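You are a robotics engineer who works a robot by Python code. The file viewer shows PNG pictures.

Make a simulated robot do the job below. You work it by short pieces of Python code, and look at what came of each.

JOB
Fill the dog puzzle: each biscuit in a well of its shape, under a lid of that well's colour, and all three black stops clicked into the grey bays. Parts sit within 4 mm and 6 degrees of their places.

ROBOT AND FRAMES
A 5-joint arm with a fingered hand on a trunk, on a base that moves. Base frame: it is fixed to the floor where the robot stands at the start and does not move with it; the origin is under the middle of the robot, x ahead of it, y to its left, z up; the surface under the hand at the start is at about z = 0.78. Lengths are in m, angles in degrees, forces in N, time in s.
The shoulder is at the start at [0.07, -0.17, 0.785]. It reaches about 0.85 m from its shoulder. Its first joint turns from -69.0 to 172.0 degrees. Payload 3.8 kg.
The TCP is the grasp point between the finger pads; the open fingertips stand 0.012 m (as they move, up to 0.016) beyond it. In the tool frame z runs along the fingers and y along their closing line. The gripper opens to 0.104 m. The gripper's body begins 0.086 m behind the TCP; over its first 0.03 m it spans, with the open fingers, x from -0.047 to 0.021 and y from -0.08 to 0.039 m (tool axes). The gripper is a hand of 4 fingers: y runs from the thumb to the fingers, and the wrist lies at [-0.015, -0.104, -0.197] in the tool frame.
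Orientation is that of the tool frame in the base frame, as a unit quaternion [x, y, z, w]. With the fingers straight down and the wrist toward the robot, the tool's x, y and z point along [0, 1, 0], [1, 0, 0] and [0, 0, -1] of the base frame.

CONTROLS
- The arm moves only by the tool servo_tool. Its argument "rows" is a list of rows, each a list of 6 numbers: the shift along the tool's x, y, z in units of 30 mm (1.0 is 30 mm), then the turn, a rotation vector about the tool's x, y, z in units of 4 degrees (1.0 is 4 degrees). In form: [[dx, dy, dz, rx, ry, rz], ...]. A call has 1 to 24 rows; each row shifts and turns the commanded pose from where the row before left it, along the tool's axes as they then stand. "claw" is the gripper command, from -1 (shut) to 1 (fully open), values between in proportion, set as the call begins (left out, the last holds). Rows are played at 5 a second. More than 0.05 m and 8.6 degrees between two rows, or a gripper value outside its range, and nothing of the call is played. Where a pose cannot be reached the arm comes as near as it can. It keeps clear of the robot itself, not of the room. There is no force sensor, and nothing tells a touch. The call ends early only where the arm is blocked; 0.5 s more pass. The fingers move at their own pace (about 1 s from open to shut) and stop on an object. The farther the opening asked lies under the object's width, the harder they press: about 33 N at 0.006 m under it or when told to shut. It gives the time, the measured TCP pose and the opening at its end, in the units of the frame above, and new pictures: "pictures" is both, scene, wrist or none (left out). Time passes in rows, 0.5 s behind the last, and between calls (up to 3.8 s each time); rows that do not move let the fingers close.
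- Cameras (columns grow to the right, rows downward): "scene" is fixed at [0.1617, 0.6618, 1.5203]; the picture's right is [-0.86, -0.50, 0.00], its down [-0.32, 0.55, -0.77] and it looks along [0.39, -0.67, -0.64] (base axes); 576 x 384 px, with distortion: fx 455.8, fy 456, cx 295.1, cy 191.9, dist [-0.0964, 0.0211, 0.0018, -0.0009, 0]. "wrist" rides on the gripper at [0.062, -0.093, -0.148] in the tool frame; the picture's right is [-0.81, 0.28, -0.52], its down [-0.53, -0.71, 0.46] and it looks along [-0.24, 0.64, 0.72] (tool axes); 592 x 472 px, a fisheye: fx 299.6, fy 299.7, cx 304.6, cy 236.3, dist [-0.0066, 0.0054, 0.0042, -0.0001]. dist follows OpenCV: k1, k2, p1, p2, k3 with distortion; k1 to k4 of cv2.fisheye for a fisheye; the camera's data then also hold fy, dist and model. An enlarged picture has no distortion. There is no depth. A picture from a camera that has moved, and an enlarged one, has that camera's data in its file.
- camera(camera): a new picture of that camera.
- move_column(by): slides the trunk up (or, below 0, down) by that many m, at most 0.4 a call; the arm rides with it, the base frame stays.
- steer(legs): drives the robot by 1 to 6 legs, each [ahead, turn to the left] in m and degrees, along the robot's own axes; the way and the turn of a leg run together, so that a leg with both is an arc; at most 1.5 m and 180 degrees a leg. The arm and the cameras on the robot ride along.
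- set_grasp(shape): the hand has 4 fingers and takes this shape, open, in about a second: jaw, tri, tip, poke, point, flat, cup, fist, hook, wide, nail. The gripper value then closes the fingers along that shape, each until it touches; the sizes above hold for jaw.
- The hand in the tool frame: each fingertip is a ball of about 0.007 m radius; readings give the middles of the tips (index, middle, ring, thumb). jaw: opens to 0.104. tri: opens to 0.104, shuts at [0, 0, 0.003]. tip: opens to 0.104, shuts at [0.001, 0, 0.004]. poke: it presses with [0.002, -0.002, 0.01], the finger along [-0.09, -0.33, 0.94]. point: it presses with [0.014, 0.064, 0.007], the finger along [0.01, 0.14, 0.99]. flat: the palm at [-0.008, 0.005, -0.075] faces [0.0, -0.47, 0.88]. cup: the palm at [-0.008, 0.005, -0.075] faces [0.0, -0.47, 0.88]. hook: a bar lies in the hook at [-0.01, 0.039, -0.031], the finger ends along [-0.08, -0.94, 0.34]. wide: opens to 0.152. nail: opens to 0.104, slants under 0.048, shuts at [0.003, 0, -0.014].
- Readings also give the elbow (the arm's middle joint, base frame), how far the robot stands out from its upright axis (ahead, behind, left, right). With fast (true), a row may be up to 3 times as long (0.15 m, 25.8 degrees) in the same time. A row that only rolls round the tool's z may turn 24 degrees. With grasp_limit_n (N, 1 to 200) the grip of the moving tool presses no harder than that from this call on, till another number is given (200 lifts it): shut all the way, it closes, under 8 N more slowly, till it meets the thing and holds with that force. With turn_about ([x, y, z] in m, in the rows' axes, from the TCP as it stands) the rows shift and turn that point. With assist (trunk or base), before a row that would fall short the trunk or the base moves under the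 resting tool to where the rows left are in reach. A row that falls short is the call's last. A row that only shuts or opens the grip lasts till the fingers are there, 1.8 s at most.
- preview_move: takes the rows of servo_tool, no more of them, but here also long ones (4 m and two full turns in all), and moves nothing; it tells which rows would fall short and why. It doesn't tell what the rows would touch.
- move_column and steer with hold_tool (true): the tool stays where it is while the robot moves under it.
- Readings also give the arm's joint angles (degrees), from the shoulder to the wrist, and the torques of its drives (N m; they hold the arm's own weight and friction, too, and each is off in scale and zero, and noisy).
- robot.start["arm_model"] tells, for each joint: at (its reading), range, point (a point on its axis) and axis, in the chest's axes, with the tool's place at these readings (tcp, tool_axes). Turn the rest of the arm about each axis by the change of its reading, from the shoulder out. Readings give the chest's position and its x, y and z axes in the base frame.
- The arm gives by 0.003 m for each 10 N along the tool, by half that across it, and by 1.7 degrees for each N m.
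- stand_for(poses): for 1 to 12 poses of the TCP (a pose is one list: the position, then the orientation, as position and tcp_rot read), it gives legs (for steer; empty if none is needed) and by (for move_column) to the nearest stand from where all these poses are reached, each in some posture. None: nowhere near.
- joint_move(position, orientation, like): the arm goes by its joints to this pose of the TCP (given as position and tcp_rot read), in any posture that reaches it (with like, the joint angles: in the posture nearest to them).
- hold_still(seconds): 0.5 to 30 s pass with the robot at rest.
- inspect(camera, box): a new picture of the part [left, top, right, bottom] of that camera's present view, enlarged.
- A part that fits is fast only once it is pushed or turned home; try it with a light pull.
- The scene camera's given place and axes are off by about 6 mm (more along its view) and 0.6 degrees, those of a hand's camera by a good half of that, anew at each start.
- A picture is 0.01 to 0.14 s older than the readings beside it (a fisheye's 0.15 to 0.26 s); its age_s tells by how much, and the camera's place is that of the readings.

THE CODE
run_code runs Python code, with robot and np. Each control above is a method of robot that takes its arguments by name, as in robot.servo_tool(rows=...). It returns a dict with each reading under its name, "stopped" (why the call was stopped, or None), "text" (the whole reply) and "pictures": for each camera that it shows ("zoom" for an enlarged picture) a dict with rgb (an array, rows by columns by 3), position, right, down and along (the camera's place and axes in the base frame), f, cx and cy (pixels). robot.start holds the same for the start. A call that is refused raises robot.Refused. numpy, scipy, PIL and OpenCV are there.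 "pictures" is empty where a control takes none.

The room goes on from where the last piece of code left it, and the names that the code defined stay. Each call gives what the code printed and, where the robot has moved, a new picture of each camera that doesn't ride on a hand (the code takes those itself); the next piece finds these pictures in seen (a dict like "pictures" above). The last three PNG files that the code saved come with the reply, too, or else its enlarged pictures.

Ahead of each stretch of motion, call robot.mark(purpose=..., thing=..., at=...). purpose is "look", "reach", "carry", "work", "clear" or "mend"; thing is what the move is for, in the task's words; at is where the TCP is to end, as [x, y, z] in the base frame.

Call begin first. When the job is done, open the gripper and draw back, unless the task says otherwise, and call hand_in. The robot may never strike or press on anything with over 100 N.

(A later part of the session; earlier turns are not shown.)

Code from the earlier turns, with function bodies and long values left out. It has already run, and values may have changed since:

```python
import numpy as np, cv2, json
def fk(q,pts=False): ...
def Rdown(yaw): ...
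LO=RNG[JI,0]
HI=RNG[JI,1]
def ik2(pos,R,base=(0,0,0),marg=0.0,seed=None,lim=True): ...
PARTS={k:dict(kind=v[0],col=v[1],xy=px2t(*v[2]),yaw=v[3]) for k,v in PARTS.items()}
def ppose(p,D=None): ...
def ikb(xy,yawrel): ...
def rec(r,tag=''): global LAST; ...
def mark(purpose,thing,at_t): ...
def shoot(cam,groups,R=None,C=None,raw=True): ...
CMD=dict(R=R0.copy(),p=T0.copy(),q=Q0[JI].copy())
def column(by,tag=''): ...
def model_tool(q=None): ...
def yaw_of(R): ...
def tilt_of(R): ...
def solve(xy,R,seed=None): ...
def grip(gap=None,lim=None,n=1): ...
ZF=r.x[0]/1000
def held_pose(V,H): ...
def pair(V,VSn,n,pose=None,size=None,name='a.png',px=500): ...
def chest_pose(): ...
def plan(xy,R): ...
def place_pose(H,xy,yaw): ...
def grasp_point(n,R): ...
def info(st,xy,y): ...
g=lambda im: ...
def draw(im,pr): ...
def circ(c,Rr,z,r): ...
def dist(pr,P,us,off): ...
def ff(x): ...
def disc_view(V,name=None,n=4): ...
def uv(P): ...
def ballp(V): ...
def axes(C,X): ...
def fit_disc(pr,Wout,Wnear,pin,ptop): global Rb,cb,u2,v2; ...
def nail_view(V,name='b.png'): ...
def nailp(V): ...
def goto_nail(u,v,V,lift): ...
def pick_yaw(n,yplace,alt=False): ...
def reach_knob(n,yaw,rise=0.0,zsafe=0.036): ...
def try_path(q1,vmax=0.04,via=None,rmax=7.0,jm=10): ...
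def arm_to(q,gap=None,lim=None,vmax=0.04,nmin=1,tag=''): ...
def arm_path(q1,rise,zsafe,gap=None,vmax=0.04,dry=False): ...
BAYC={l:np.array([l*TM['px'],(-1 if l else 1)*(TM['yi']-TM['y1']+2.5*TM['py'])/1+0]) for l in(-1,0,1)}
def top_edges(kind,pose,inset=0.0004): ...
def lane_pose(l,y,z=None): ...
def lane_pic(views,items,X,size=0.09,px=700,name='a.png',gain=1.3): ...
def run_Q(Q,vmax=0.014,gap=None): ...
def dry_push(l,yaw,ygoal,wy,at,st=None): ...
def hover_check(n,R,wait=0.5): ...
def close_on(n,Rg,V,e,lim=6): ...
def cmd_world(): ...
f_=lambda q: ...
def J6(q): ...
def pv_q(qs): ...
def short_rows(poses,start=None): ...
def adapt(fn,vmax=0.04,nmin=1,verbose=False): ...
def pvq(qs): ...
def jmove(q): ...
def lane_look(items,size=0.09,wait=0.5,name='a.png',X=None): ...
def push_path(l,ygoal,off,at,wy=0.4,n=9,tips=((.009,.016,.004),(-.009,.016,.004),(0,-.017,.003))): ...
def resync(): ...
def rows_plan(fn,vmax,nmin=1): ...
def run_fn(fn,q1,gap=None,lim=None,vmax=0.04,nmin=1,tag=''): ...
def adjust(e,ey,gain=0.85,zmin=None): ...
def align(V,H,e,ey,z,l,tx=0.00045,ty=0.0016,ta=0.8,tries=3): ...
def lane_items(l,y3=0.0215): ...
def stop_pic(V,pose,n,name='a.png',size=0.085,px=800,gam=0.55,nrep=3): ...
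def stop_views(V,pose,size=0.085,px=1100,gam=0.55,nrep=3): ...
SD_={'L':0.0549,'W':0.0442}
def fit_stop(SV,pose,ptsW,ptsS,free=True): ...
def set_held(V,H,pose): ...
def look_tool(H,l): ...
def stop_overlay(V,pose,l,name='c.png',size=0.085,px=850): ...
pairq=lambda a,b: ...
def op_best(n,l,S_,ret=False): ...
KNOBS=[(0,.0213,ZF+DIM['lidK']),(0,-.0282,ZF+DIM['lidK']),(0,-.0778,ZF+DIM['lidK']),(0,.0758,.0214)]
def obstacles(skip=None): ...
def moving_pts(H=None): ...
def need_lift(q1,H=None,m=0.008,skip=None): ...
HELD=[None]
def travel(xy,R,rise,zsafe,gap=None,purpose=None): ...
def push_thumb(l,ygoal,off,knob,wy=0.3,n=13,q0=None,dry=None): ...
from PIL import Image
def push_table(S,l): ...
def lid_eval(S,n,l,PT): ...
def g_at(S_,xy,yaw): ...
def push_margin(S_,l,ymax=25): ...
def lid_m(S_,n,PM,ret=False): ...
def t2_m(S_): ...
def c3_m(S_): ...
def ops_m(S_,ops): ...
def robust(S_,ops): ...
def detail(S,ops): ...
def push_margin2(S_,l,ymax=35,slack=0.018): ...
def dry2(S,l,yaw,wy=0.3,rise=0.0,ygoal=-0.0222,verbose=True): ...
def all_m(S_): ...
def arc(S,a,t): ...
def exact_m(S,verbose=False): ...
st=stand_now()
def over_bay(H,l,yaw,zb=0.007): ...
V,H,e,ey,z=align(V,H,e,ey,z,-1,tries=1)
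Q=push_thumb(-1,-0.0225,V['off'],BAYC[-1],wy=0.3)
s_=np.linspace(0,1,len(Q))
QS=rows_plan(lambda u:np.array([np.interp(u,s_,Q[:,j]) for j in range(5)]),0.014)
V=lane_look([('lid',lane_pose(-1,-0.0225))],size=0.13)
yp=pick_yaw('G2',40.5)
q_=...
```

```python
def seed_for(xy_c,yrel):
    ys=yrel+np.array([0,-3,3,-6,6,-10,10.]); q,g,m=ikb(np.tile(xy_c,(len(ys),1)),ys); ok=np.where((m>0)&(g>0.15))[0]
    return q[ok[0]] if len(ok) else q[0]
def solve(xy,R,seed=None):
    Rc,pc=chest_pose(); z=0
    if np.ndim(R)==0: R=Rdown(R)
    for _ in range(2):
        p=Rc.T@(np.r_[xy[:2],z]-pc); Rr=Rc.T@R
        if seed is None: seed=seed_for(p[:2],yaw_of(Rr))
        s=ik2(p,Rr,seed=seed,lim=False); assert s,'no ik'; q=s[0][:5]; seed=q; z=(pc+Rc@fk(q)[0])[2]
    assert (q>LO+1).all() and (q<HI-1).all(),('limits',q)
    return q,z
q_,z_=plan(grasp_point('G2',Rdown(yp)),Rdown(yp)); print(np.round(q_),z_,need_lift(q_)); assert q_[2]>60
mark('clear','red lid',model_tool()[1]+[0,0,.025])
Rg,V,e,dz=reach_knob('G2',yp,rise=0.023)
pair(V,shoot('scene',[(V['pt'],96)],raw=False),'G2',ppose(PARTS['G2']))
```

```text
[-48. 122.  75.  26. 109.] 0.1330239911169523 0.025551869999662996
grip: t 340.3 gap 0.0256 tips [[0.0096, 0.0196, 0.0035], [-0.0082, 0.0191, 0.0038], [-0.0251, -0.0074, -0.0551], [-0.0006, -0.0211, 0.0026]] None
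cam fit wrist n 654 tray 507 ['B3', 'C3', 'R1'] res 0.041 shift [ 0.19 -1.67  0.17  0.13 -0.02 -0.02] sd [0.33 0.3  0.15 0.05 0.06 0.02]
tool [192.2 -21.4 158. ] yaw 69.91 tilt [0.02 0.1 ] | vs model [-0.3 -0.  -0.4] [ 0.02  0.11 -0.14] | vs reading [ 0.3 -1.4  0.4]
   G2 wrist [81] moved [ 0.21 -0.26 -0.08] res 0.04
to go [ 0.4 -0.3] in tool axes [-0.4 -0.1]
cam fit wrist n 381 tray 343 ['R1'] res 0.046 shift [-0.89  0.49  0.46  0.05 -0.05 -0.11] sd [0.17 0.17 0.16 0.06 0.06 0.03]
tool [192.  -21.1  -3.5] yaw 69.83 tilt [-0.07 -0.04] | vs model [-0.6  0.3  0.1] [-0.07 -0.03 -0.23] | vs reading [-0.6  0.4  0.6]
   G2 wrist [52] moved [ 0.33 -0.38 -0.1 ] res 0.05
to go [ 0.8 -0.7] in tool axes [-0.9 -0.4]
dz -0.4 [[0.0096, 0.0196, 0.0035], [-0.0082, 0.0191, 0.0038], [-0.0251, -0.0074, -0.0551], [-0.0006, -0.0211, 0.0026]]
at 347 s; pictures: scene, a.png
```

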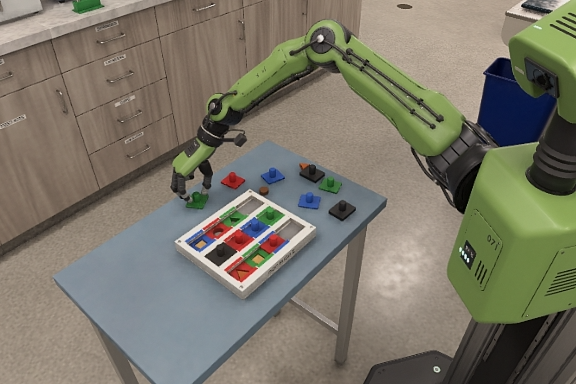

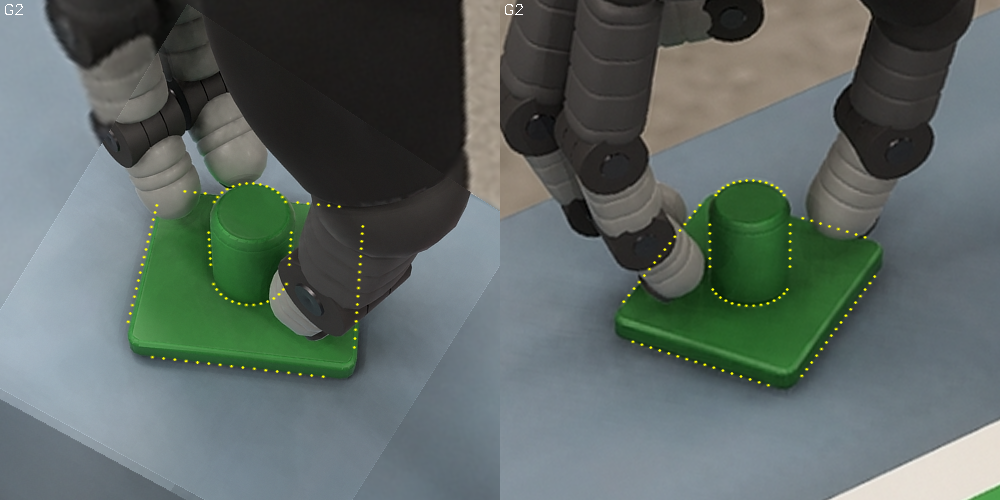

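```python
V,H=close_on('G2',Rg,V,e,lim=6); HELD[0]=H
R_,p_=place_pose(H,BAYC[-1],37); q_,z_=plan(p_[:2],R_); print('place yaw',yaw_of(R_),'tilt',tilt_of(R_),'q',np.round(q_),'z',z_,'p',p_,'need',need_lift(q_,H),LAST['trunk travel left (down, up)'])
```

```text
grip: t 348.6 gap 0.0077 tips [[0.0089, 0.0098, 0.004], [-0.0086, 0.0121, 0.004], [-0.0249, -0.0071, -0.0585], [0.0003, -0.0146, 0.0025]] None
cam fit wrist n 381 tray 343 ['R1'] res 0.043 shift [-1.    0.43  0.35  0.05 -0.06 -0.11] sd [0.17 0.16 0.16 0.06 0.06 0.03]
tool [191.9 -21.1  -3.6] yaw 69.83 tilt [-0.06 -0.05] | vs model [-0.6  0.2  0. ] [-0.06 -0.04 -0.23] | vs reading [-0.7  0.4  0.5]
gap 0.0077 [[0.0089, 0.0098, 0.004], [-0.0079, 0.0106, 0.0037], [0.0002, -0.0147, 0.0029]]
held G2 n [46, 56] good 97 res 0.048 t [-0.74  0.5  24.27] change [ 0.02 -0.21  0.4   0.39  0.35 -0.9 ] sd [0.13 0.16 0.18 0.47 0.54 0.45]
place yaw 39.46240199727152 tilt [0. 0.] q [-56. 106. 137. -56. 117.] z -0.12030443320464675 p [-0.0629 -0.0754  0.0243] need 0.17897443829228032 [-0.518, 0.422]
at 349 s; pictures: scene, a.png
```

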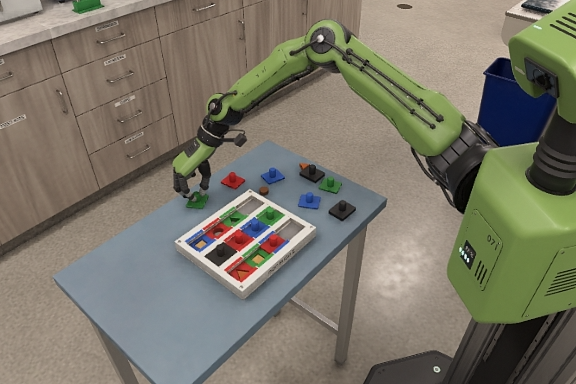

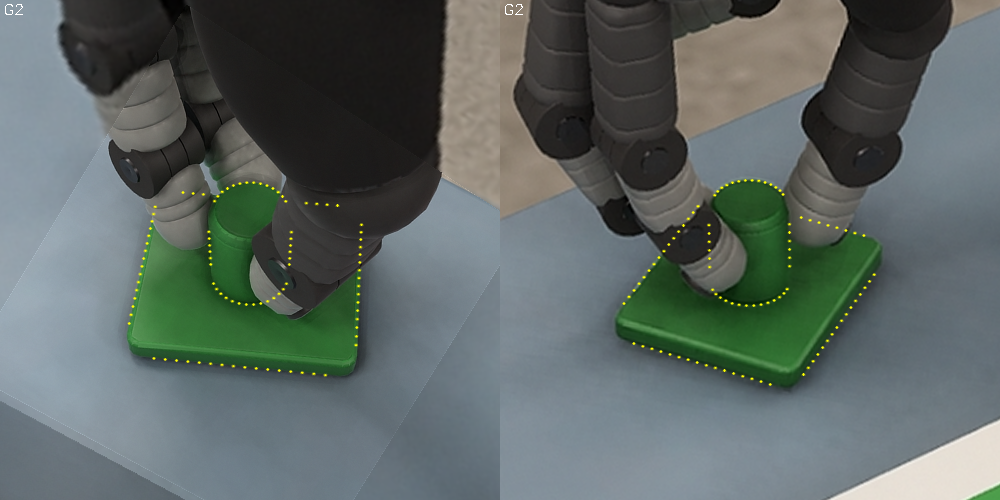

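```python
V,H,e,ey,z=over_bay(H,-1,39,zb=0.007)
V,H,e,ey,z=align(V,H,e,ey,z,-1,tries=1); HELD[0]=H; print(np.round(CMD['q'],1),LAST['finger_gap'])
```

```text
yaw 39.5
cam fit wrist n 553 tray 388 ['B2', 'B3', 'C3', 'G3', 'K2'] res 0.090 shift [-0.84  0.55  0.58 -0.08  0.14  0.04] sd [0.14 0.21 0.21 0.03 0.05 0.03]
tool [-63.2 -74.9  31.3] yaw 39.69 tilt [0.07 0.21] | vs model [-1.   0.4  0.2] [0.07 0.21 0.23] | vs reading [-1.2  0.4  0.3]
held G2 n [46, 56] good 96 res 0.026 t [-0.84  0.58 24.6 ] change [-0.1   0.09  0.34  0.04  0.03  0.84] sd [0.12 0.17 0.22 0.51 0.58 0.41]
part [-62.28 -75.19   6.68] to go [ 0.21 -0.51] yaw 0.62 tilt [ 0.8 -0.2]
[-56.3 105.6 137.3 -56.2 117.3] 0.0082
at 356 s; pictures: scene, a.png
```

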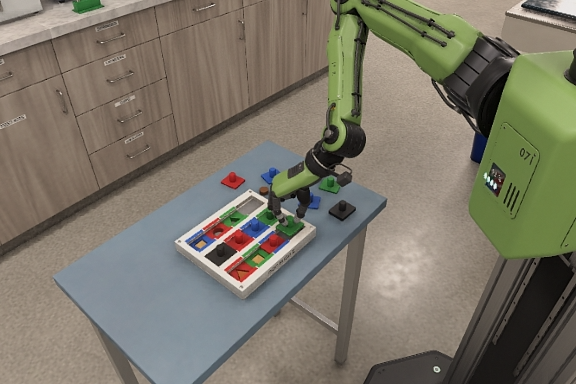

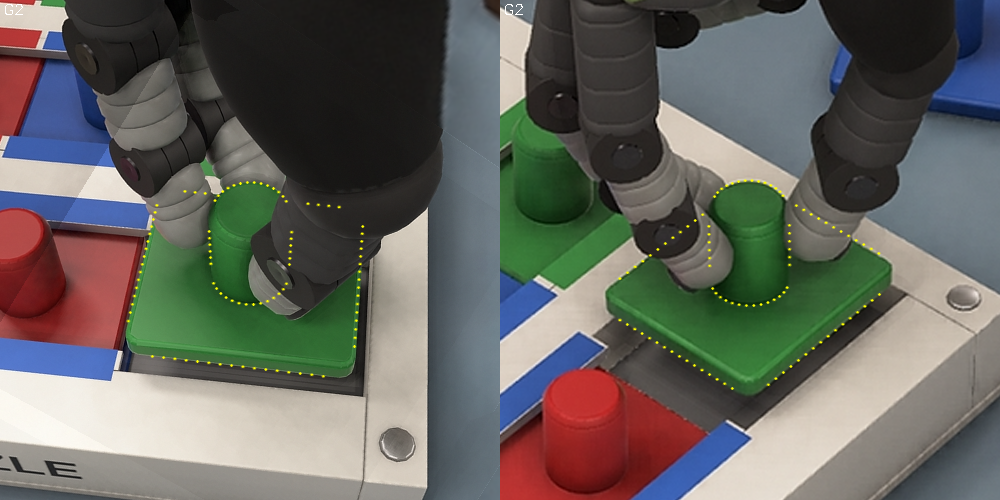

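```python
column(ZF+0.001-z)
V=lane_look([('lid',lane_pose(-1,-0.0752))])
Q=push_thumb(-1,-0.0235,V['off']+[-0.0008,0,0],[-0.062,-0.0752],wy=0.3)
s_=np.linspace(0,1,len(Q)); QS=rows_plan(lambda u:np.array([np.interp(u,s_,Q[:,j]) for j in range(5)]),0.014); print(None if QS is None else len(QS))
```

```text
cam fit wrist n 505 tray 379 ['B2', 'B3', 'C3', 'G3', 'K2'] res 0.092 shift [-0.74  0.59  1.18 -0.19  0.05 -0.02] sd [0.14 0.22 0.19 0.03 0.05 0.03]
tool [-62.7 -75.5  15.4] yaw 39.72 tilt [0.03 0.33] | vs model [-0.5 -0.2  0.6] [0.03 0.33 0.26] | vs reading [-0.9  0.   1. ]
force [ 0.1  0.5 -0.6] gap 0.0077
push: yaw 39.5 -> 37.8 tilt [-0.4  0.1] q [-63. 132. 133. -56. 145.] rise 0.0 knob in tool [12.5 -6.9  2.9]
6
at 357 s; pictures: scene, a.png
```

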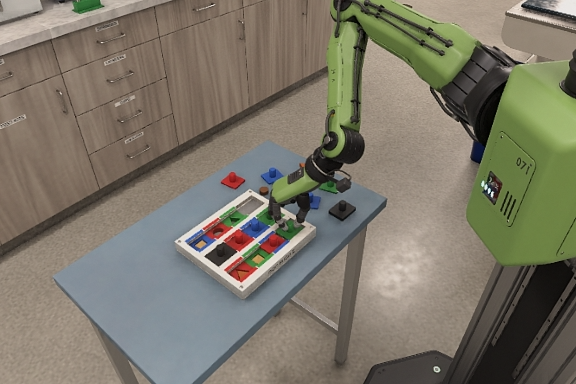

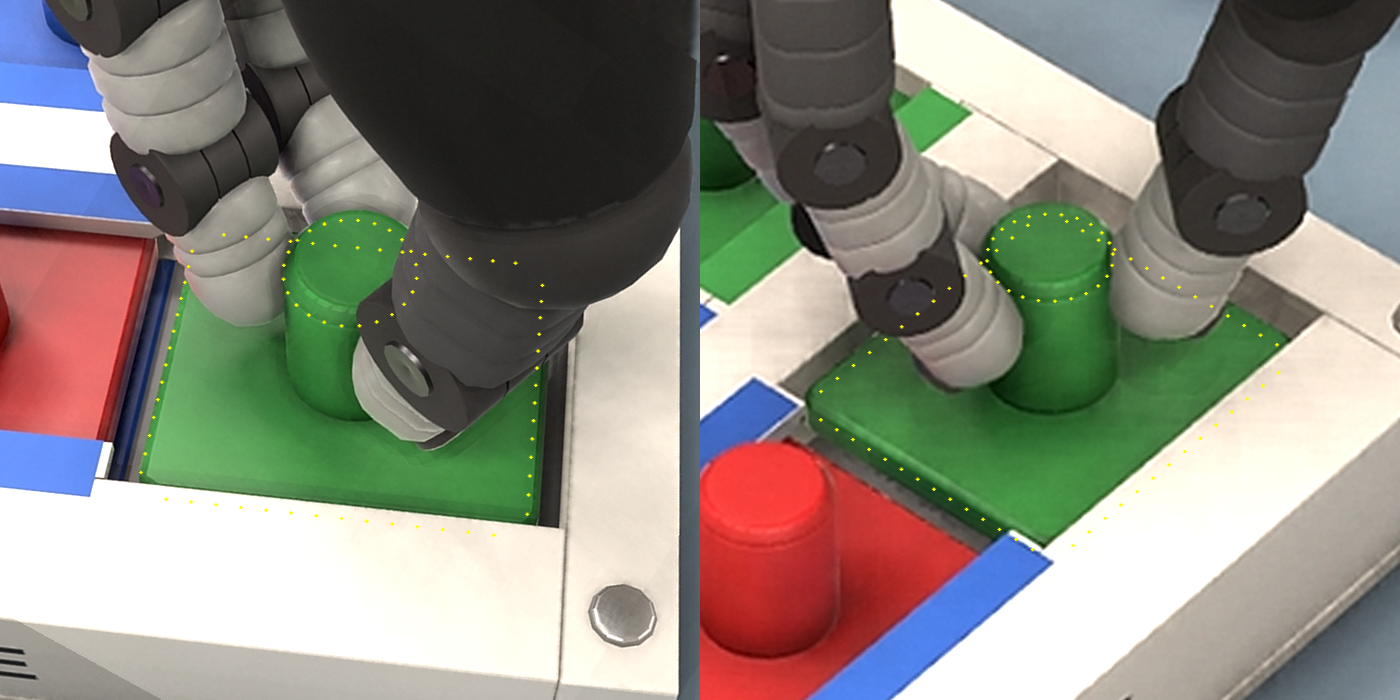

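```python
mark('work','green lid',model_tool(Q[-1])[1])
grip(0.017); HELD[0]=None; run_Q(Q)
V=lane_look([('lid',lane_pose(-1,-0.022)),('lid',lane_pose(-1,-0.022+0.04954))],size=0.15); print(LAST['fingertips'])
```

```text
grip: t 358.5 gap 0.0153 tips [[0.0086, 0.0156, 0.0043], [-0.0087, 0.0155, 0.0043], [-0.0242, -0.0068, -0.0565], [-0.0002, -0.0166, 0.0031]] None
cam fit wrist n 485 tray 386 ['B2', 'B3', 'C3', 'K2'] res 0.081 shift [-1.03  0.84  0.08 -0.19  0.01 -0.08] sd [0.12 0.14 0.14 0.03 0.04 0.02]
tool [-48.1 -29.5  13.9] yaw 37.81 tilt [-0.58  0.29] | vs model [-0.4 -0.6 -0.9] [-0.22  0.18  0.04] | vs reading [-1.1  0.2  0. ]
force [ 0.6  1.4 -0.5] gap 0.0166
[[0.0086, 0.0156, 0.0043], [-0.0087, 0.0155, 0.0043], [-0.0251, -0.0068, -0.0566], [-0.0002, -0.0166, 0.0031]]
at 361 s; pictures: scene, a.png
```

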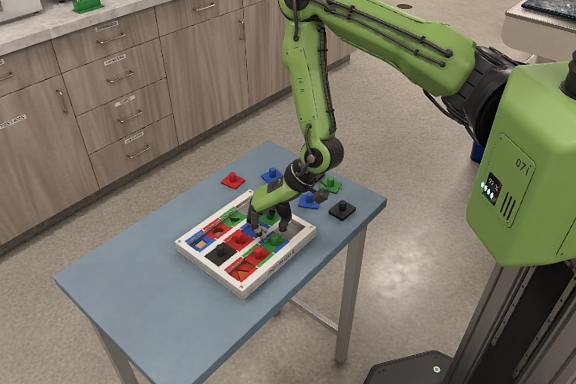

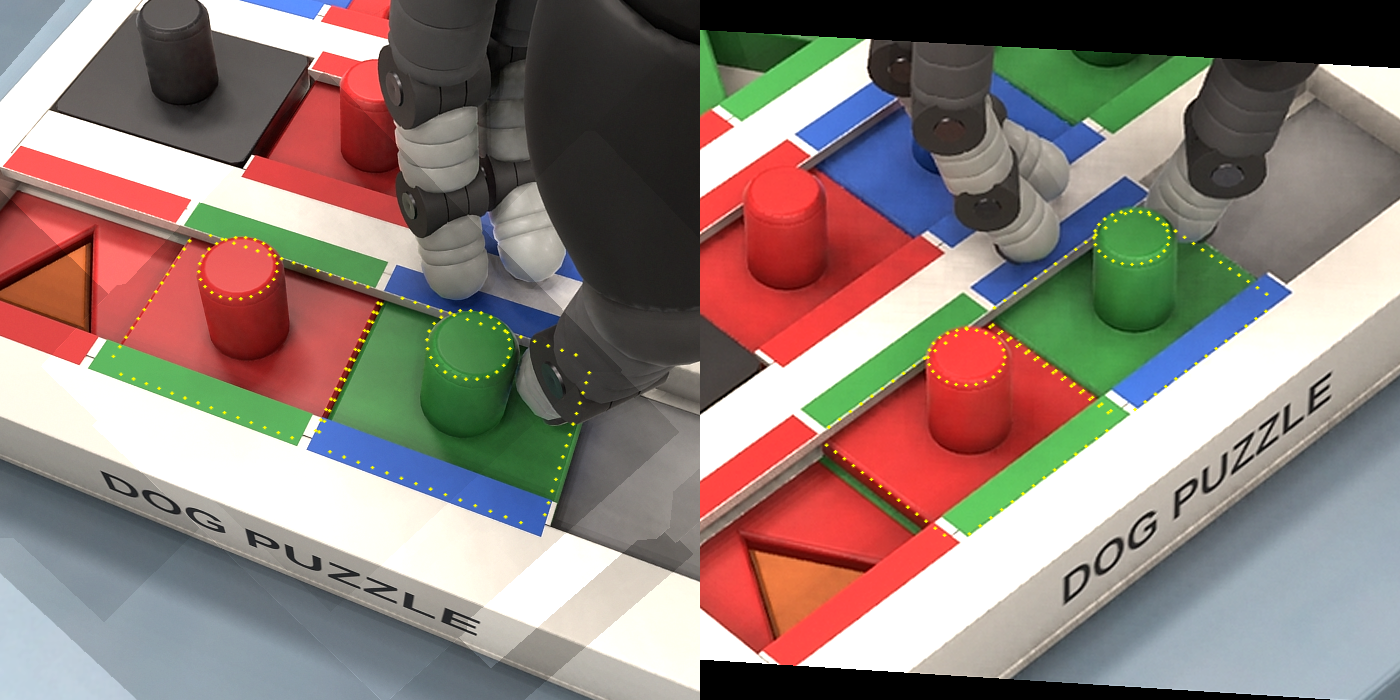

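```python
PARTS['G2']['lane']=-1; KNOBS[-1]=(-0.062,0.027,0.0165); KNOBS.append((-0.062,-0.0227,0.0165))
yp=pick_yaw('B2',40.5); q_,z_=plan(grasp_point('B2',Rdown(yp)),Rdown(yp)); print(yp,np.round(q_),z_,need_lift(q_))
mark('clear','green lid',model_tool()[1]+[0,0,.025])
Rg,V,e,dz=reach_knob('B2',yp,rise=0.023)
pair(V,shoot('scene',[(V['pt'],96)],raw=False),'B2',ppose(PARTS['B2']))
```

```text
23.352783580598327 [-57.  89.  95. -23. 114.] -0.07070399163846122 0.07287950613193755
grip: t 361.3 gap 0.0229 tips [[0.0092, 0.02, 0.0035], [-0.0081, 0.0202, 0.0046], [-0.0246, -0.0072, -0.0553], [-0.0003, -0.0197, 0.0029]] None
cam fit wrist n 485 tray 323 ['B3', 'C3', 'K2', 'R1'] res 0.071 shift [-1.04  1.53  0.17 -0.05  0.1   0.01] sd [0.33 0.17 0.18 0.04 0.09 0.03]
tool [ 115.  -214.4   35.5] yaw 23.53 tilt [0.01 0.2 ] | vs model [-0.2  0.4 -0.4] [0.01 0.21 0.18] | vs reading [-1.3  1.4 -0. ]
   B2 wrist [68] moved [ 0.29 -0.51  0.27] res 0.05
to go [ 0.1 -1. ] in tool axes [-0.9 -0.3]
cam fit wrist n 499 tray 303 ['B3', 'C3', 'K2', 'R1'] res 0.084 shift [-0.13  0.73  1.34 -0.26  0.01 -0.01] sd [0.28 0.18 0.23 0.05 0.09 0.03]
tool [ 115.1 -213.7   -3.8] yaw 23.51 tilt [-0.05  0.16] | vs model [-0.1  1.1 -0.2] [-0.05  0.16  0.16] | vs reading [-0.2  0.   1.4]
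   B2 wrist [52] moved [ 0.24 -0.47  0.18] res 0.04
to go [-0.1 -1.6] in tool axes [-1.5 -0.7]
dz -0.2 [[0.0092, 0.02, 0.0035], [-0.0081, 0.0202, 0.0046], [-0.0246, -0.0072, -0.0553], [-0.0003, -0.0197, 0.0029]]
at 367 s; pictures: scene, a.png
```

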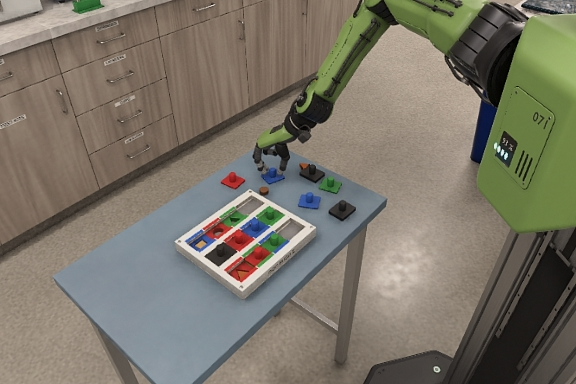

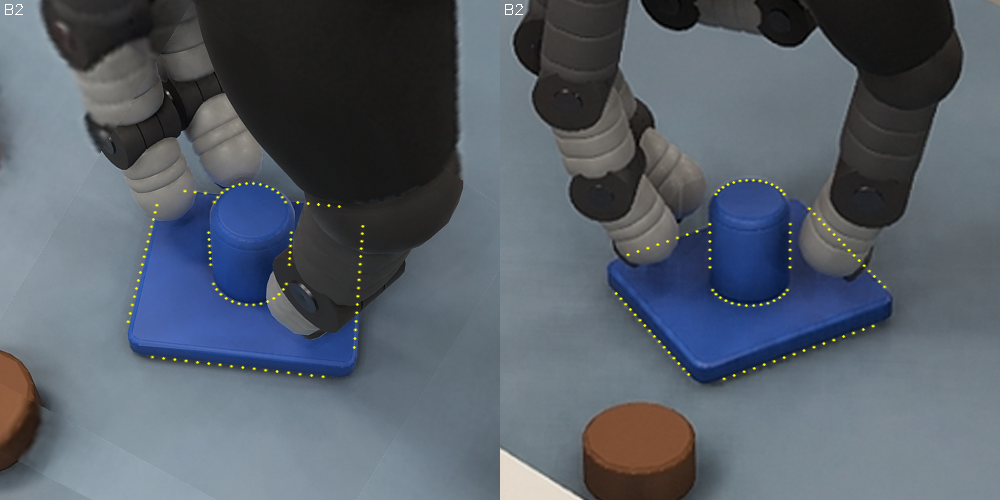

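```python
V,H=close_on('B2',Rg,V,e,lim=6); HELD[0]=H
R_,p_=place_pose(H,BAYC[-1],37); q_,z_=plan(p_[:2],R_); print('place yaw',yaw_of(R_),'tilt',tilt_of(R_),'q',np.round(q_),'z',z_,'p',p_,'need',need_lift(q_,H))
```

```text
grip: t 368.7 gap 0.0103 tips [[0.0096, 0.0113, 0.0039], [-0.0095, 0.0132, 0.0042], [-0.0243, -0.0072, -0.0588], [-0.0002, -0.0146, 0.0025]] None
cam fit wrist n 494 tray 303 ['B3', 'C3', 'K2', 'R1'] res 0.081 shift [-0.19  0.26  1.47 -0.08  0.04 -0.01] sd [0.28 0.18 0.24 0.05 0.09 0.03]
tool [ 115.  -213.7   -3.8] yaw 23.52 tilt [-0.02  0.14] | vs model [-0.2  1.1 -0.2] [-0.03  0.15  0.17] | vs reading [-0.3  0.   1.4]
gap 0.0113 [[0.0095, 0.0106, 0.0043], [-0.0089, 0.0121, 0.0039], [-0.0008, -0.0153, 0.0019]]
held B2 n [44, 56] good 80 res 0.045 t [-1.82  0.67 23.82] change [-0.52  0.27  0.16  0.23  0.37  1.92] sd [0.13 0.15 0.18 0.53 0.55 0.44]
place yaw 42.40372147500426 tilt [0. 0.] q [-55. 103. 137. -54. 112.] z 0.08013948883762083 p [-0.0638 -0.0748  0.0238] need 0.01610941142872345
at 369 s; pictures: scene, a.png
```

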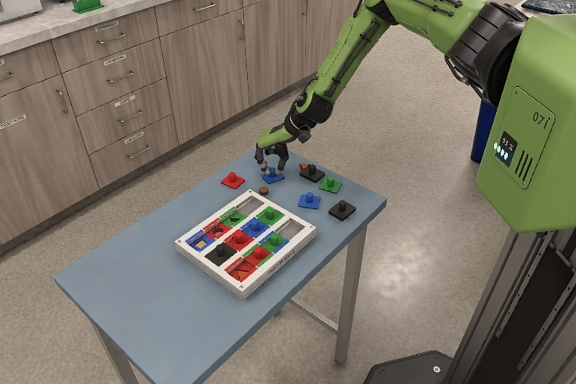

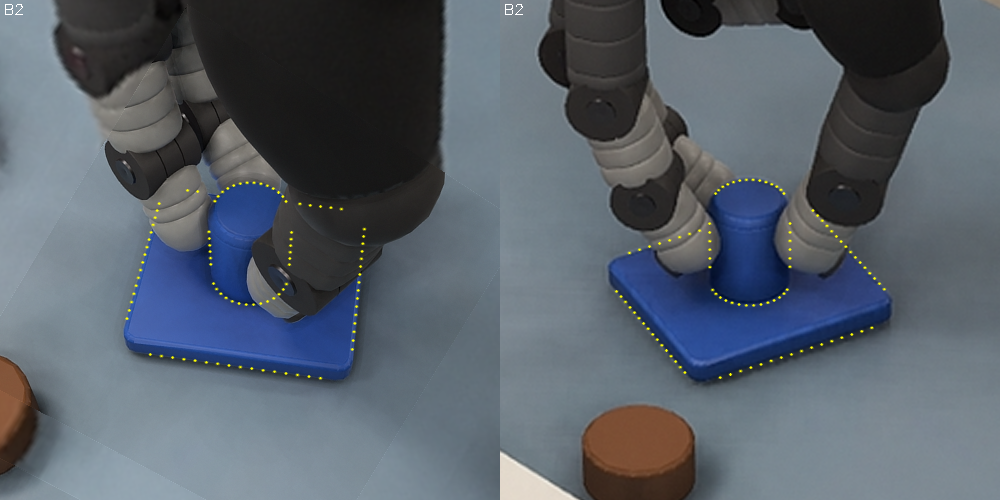

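```python
dry2(st,-1,42.4,rise=0.0)
V,H,e,ey,z=over_bay(H,-1,42,zb=0.007)
V,H,e,ey,z=align(V,H,e,ey,z,-1,tries=1); HELD[0]=H; print(np.round(CMD['q'],1),LAST['finger_gap'])
```

```text
l -1 yaw 42 m 8 -> 38.1 tilt [-0.9  0.2] max lean 1.4 q [-55 102 136 -53 112] [-64 133 132 -56 146] knob [12.4 -6.9  2.8]
yaw 42.4
cam fit wrist n 464 tray 374 ['B3', 'C3', 'K2'] res 0.086 shift [-1.16  0.21  0.46 -0.09 -0.    0.07] sd [0.16 0.25 0.22 0.03 0.05 0.03]
tool [-63.7 -74.9  31.2] yaw 42.49 tilt [-0.17  0.14] | vs model [-0.5 -0.1  0.6] [-0.17  0.15  0.08] | vs reading [-1.2  0.1  0.4]
held B2 n [46, 54] good 96 res 0.037 t [-2.35  1.19 24.01] change [-0.53  0.52  0.19  0.37 -0.39 -2.17] sd [0.13 0.18 0.21 0.56 0.61 0.46]
part [-61.29 -75.95   7.21] to go [-0.77  0.25] yaw -2.25 tilt [0.4 0.5]
cam fit wrist n 483 tray 385 ['B3', 'C3', 'G3', 'K2'] res 0.089 shift [-0.99 -0.19  1.31 -0.06  0.13  0.06] sd [0.16 0.27 0.22 0.04 0.05 0.04]
tool [-64.6 -75.   33.2] yaw 40.47 tilt [-0.17  0.17] | vs model [-0.8 -0.4 -0.3] [-0.18  0.19  0.32] | vs reading [-1.4 -0.2  1. ]
held B2 n [46, 55] good 94 res 0.027 t [-2.31  1.27 24.1 ] change [ 0.04  0.08  0.08 -0.1   0.14 -0.07] sd [0.13 0.17 0.21 0.55 0.6  0.46]
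part [-62.23 -76.02   9.12] to go [0.17 0.33] yaw -0.31 tilt [0.5 0.4]
[-56.  105.2 137.5 -56.  116.3] 0.0103
at 375 s; pictures: scene, a.png
```

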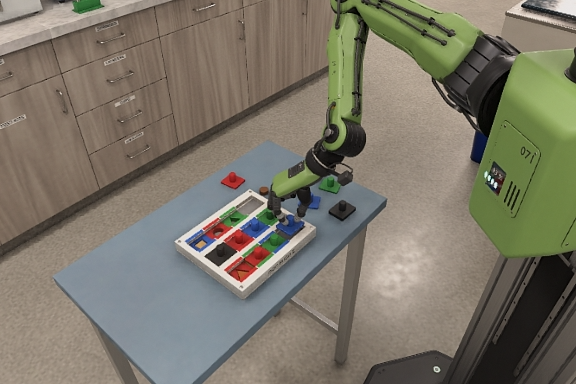

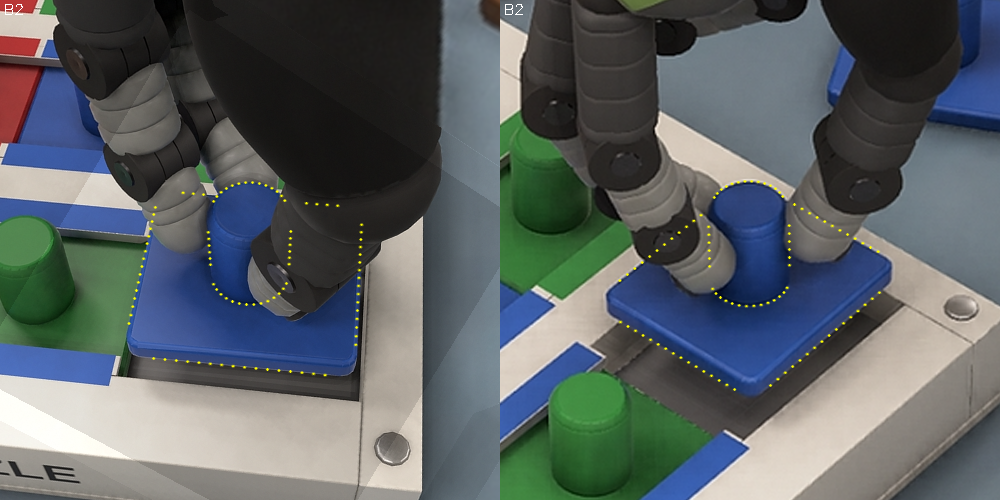

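```python
column(ZF+0.0007-z)
V=lane_look([('lid',lane_pose(-1,-0.076))])
Q=push_thumb(-1,-0.0223,np.r_[-0.0009,-0.0005,V['off'][2]],[-0.062,-0.076],wy=0.3)
s_=np.linspace(0,1,len(Q)); QS=rows_plan(lambda u:np.array([np.interp(u,s_,Q[:,j]) for j in range(5)]),0.014); print(None if QS is None else len(QS))
```

```text
cam fit wrist n 452 tray 370 ['B3', 'C3', 'G3', 'K2'] res 0.085 shift [-1.72 -1.48  0.38 -0.02  0.09  0.06] sd [0.15 0.26 0.2  0.03 0.05 0.04]
tool [-64.4 -74.9  14.4] yaw 40.47 tilt [-0.13  0.13] | vs model [-0.6 -0.3 -0.2] [-0.13  0.14  0.32] | vs reading [-2.  -1.4  0.2]
force [0.4 0.5 0. ] gap 0.0103
push: yaw 40.1 -> 38.2 tilt [-0.4  0.1] q [-63. 132. 133. -55. 145.] rise 0.0 knob in tool [12.4 -6.8  2.9]
6
at 377 s; pictures: scene, a.png
```

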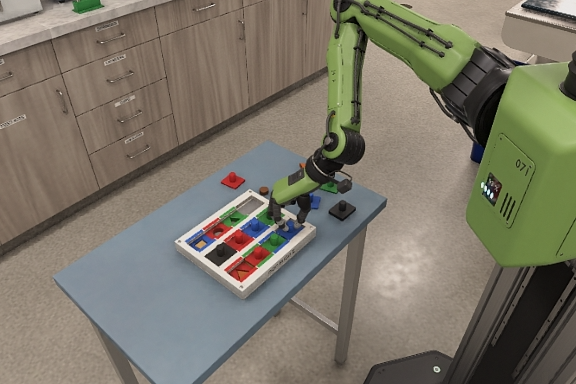

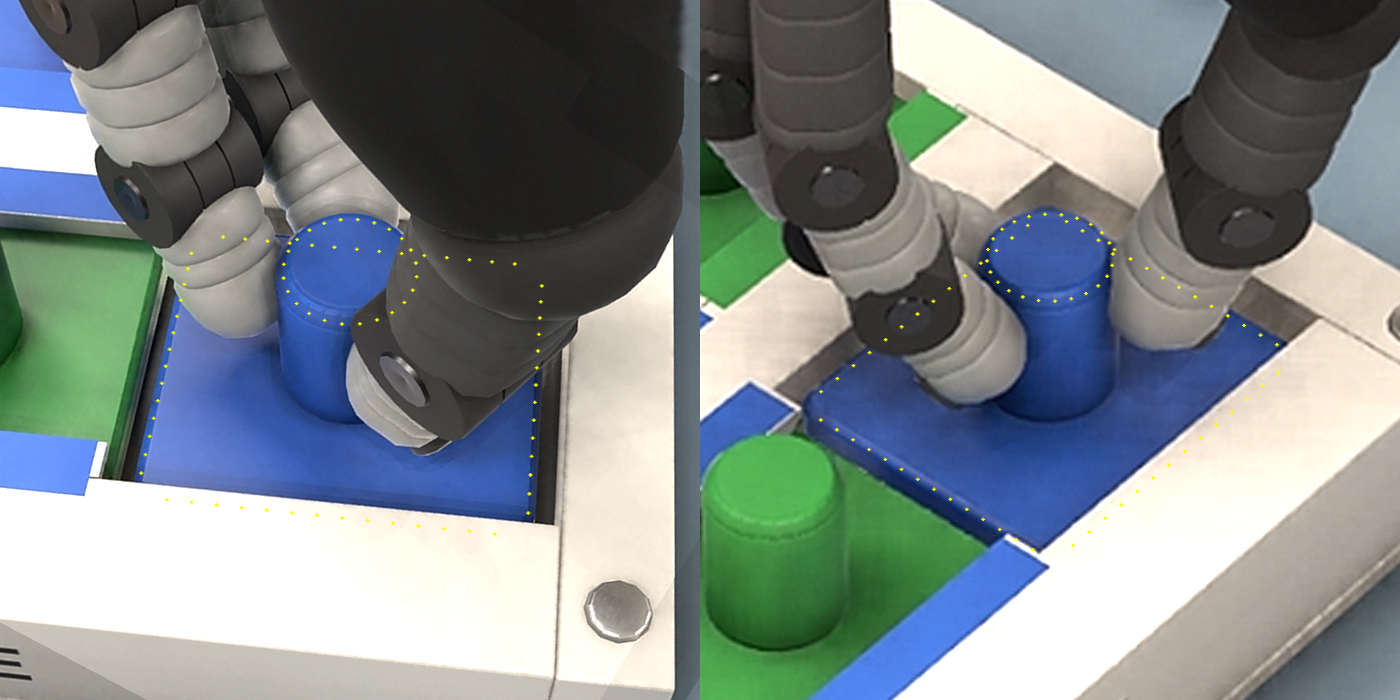

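```python
mark('work','blue lid',model_tool(Q[-1])[1])
grip(0.017); HELD[0]=None; run_Q(Q)
V=lane_look([('lid',lane_pose(-1,-0.0214+i*0.04954)) for i in range(3)],size=0.18); print(LAST['fingertips'])
```

```text
grip: t 377.9 gap 0.0173 tips [[0.0086, 0.0153, 0.0042], [-0.0091, 0.016, 0.0042], [-0.0246, -0.0071, -0.0608], [0.0003, -0.0164, 0.003]] None
cam fit wrist n 438 tray 382 ['B3', 'C3', 'K2'] res 0.070 shift [-1.    1.31 -0.07 -0.15  0.1   0.07] sd [0.13 0.18 0.14 0.04 0.04 0.03]
tool [-47.9 -26.2  13.9] yaw 38.37 tilt [-0.58  0.27] | vs model [ 0.3  1.1 -0.6] [-0.16  0.15  0.17] | vs reading [-1.3  1.  -0.3]
force [0.8 0.2 0.2] gap 0.0174
[[0.0086, 0.0153, 0.0042], [-0.0091, 0.016, 0.0042], [-0.0253, -0.0072, -0.0561], [-0.0002, -0.0175, 0.0032]]
at 380 s; pictures: scene, a.png
```

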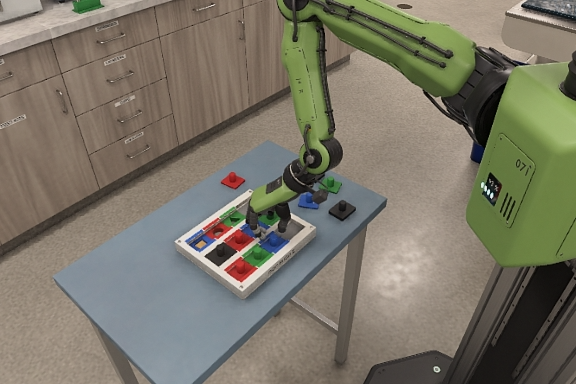

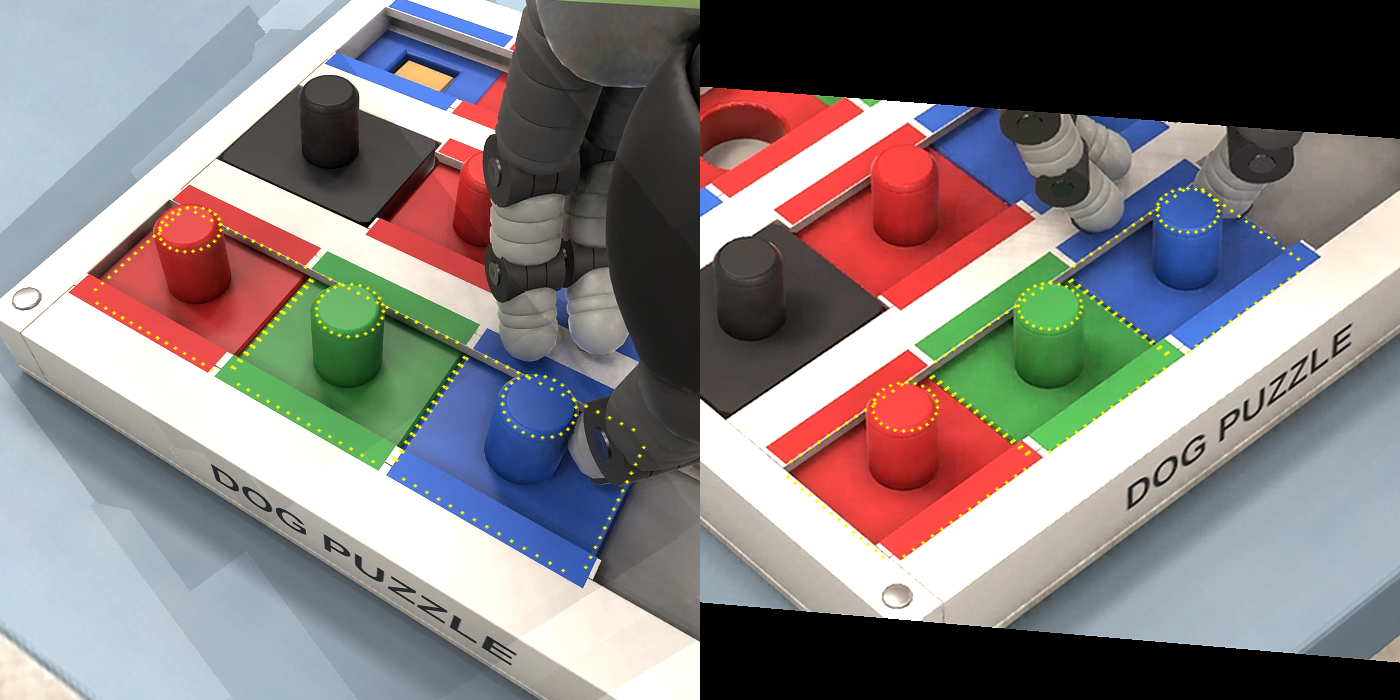

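```python
PARTS['B2']['lane']=-1; KNOBS[-2]=(-0.062,0.0783,0.0165); KNOBS[-1]=(-0.062,0.0286,0.0165); KNOBS.append((-0.062,-0.021,0.0165))
yp=pick_yaw('K2',117); q_,z_=plan(grasp_point('K2',Rdown(yp)),Rdown(yp)); print(yp,np.round(q_),z_,need_lift(q_),LAST['trunk travel left (down, up)'])
```

```text
27.53998039465972 [-46.  57.  84. -13.  78.] -0.17638068806008364 0.18931909121424773 [-0.653, 0.287]
at 380 s; pictures: none, as the robot has not moved
```

```python
mark('clear','blue lid',model_tool()[1]+[0,0,.025])
Rg,V,e,dz=reach_knob('K2',yp,rise=0.023)
pair(V,shoot('scene',[(V['pt'],96)],raw=False),'K2',ppose(PARTS['K2'])); print(SD_)
```

```text
grip: t 380.8 gap 0.0254 tips [[0.0088, 0.0191, 0.0046], [-0.0094, 0.019, 0.0043], [-0.0253, -0.0072, -0.0561], [-0.0007, -0.0212, 0.0034]] None
cam fit wrist n 718 tray 541 ['B3', 'C3', 'G3', 'K3', 'R1'] res 0.074 shift [ 0.12 -0.49  0.48 -0.09 -0.02  0.03] sd [0.17 0.16 0.23 0.04 0.03 0.02]
tool [  41.6 -288.9   35.8] yaw 27.66 tilt [-0.09 -0.02] | vs model [ 0.3 -0.1 -0.1] [-0.09 -0.02  0.12] | vs reading [ 0.2 -0.7  0.5]
   K2 wrist [42] moved [-0.31  0.13 -0.17] res 0.04
to go [-0.9  0.4] in tool axes [ 0.8 -0.6]
cam fit wrist n 663 tray 425 ['B3', 'C3', 'G3', 'K3', 'R1'] res 0.074 shift [-0.78  0.94  0.02 -0.16 -0.11 -0.01] sd [0.17 0.15 0.25 0.05 0.04 0.03]
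tool [  41.5 -288.1    0.1] yaw 27.61 tilt [-0.16 -0.11] | vs model [0.1 0.7 0.4] [-0.17 -0.1   0.07] | vs reading [-0.5  0.5  0.3]
   K2 wrist [31] moved [-0.18  0.21 -0.12] res 0.03
to go [-0.6 -0.4] in tool axes [-0.  -0.7]
dz -0.5 [[0.0088, 0.0191, 0.0046], [-0.0094, 0.019, 0.0043], [-0.0253, -0.0072, -0.0561], [-0.0007, -0.0212, 0.0034]]
{'L': 0.05463, 'W': 0.044}
at 389 s; pictures: scene, a.png
```

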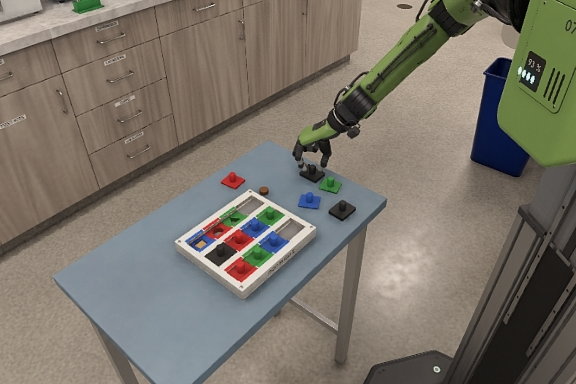

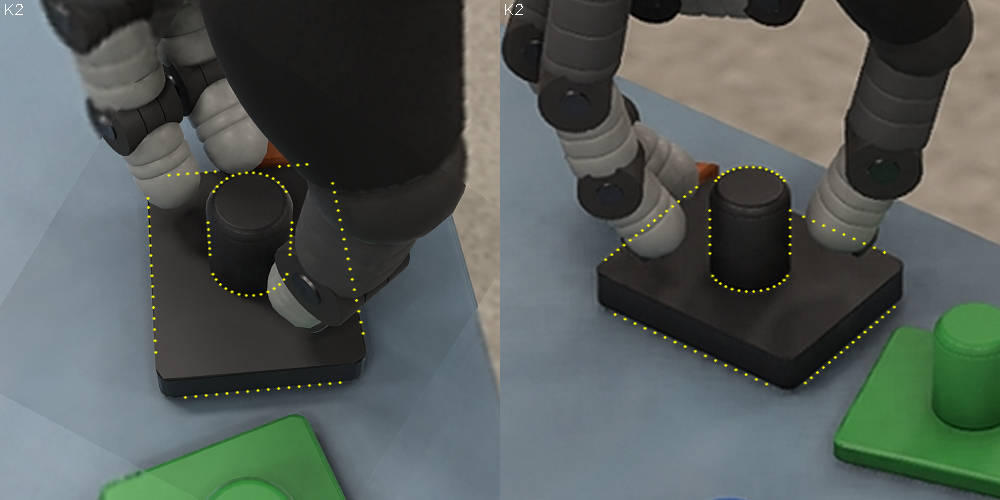

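```python
V,H=close_on('K2',Rg,V,e,lim=8); HELD[0]=H
R_,p_=place_pose(H,BAYC[-1],117); q_,z_=plan(p_[:2],R_); print('place yaw',yaw_of(R_),'tilt',tilt_of(R_),'q',np.round(q_),'z',z_,'p',p_,'need',need_lift(q_,H))
```

```text
grip: t 390.1 gap 0.0105 tips [[0.0086, 0.0117, 0.0036], [-0.0091, 0.0126, 0.0049], [-0.0252, -0.0074, -0.0574], [0.0006, -0.0137, 0.0032]] None
cam fit wrist n 660 tray 425 ['B3', 'C3', 'G3', 'K3', 'R1'] res 0.078 shift [-1.08  0.83  0.23 -0.17 -0.11 -0.01] sd [0.17 0.15 0.25 0.05 0.04 0.03]
tool [  41.3 -288.1    0.1] yaw 27.61 tilt [-0.17 -0.11] | vs model [-0.1  0.7  0.4] [-0.17 -0.11  0.08] | vs reading [-0.8  0.4  0.5]
gap 0.009 [[0.0086, 0.0117, 0.0036], [-0.0073, 0.0109, 0.0036], [0.0006, -0.0137, 0.0032]]
held K2 n [33, 39] good 72 res 0.038 t [ 0.04  1.74 27.18] change [-0.14  1.28 -0.36  0.17  0.32 -1.3 ] sd [0.15 0.19 0.24 0.62 0.66 0.34]
place yaw 115.89134133232916 tilt [0. 0.] q [-58. 109. 109.  15.  56.] z 0.156373979059749 p [-0.0613 -0.0772  0.0272] need 0.019418628367262703
at 391 s; pictures: scene, a.png
```

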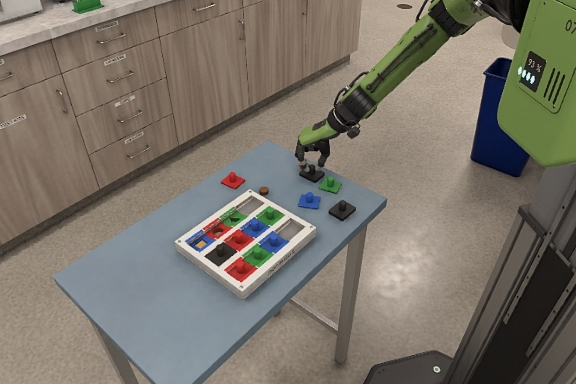

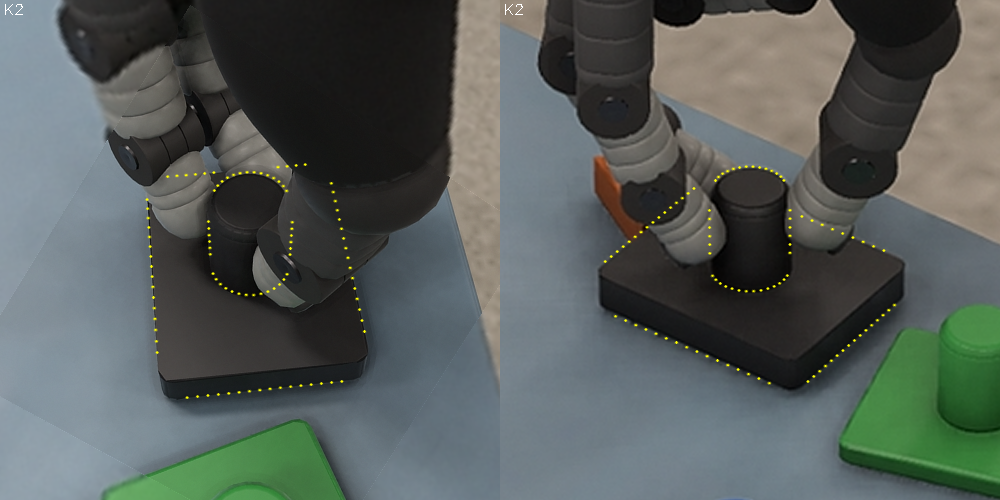

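```python
V,H,e,ey,z=over_bay(H,-1,116,zb=0.007)
pose=held_pose(V,H); SV=stop_views(V,pose)
Image.fromarray(SV[0][0].astype(np.uint8)).save('w.png'); Image.fromarray(SV[1][0].astype(np.uint8)).save('s.png')
```

```text
yaw 115.9
cam fit wrist n 355 tray 259 ['B3', 'K3'] res 0.071 shift [-2.43 -1.59  0.59 -0.19 -0.2  -0.05] sd [0.33 0.28 0.25 0.07 0.09 0.04]
tool [-61.1 -77.6  33.6] yaw 115.98 tilt [-0.09 -0.16] | vs model [-0.1 -0.2 -0.5] [-0.09 -0.16  0.09] | vs reading [-1.8 -2.1  0.3]
held K2 n [31, 27] good 42 res 0.077 t [-0.42  1.27 26.62] change [-0.45 -0.47 -0.55  0.21  0.45  1.13] sd [0.18 0.23 0.33 0.98 0.95 0.49]
part [-61.25 -76.27   6.93] to go [-0.81  0.57] yaw 1.04 tilt [0.5 0.9]
at 397 s; pictures: scene, a.png, w.png, s.png
```

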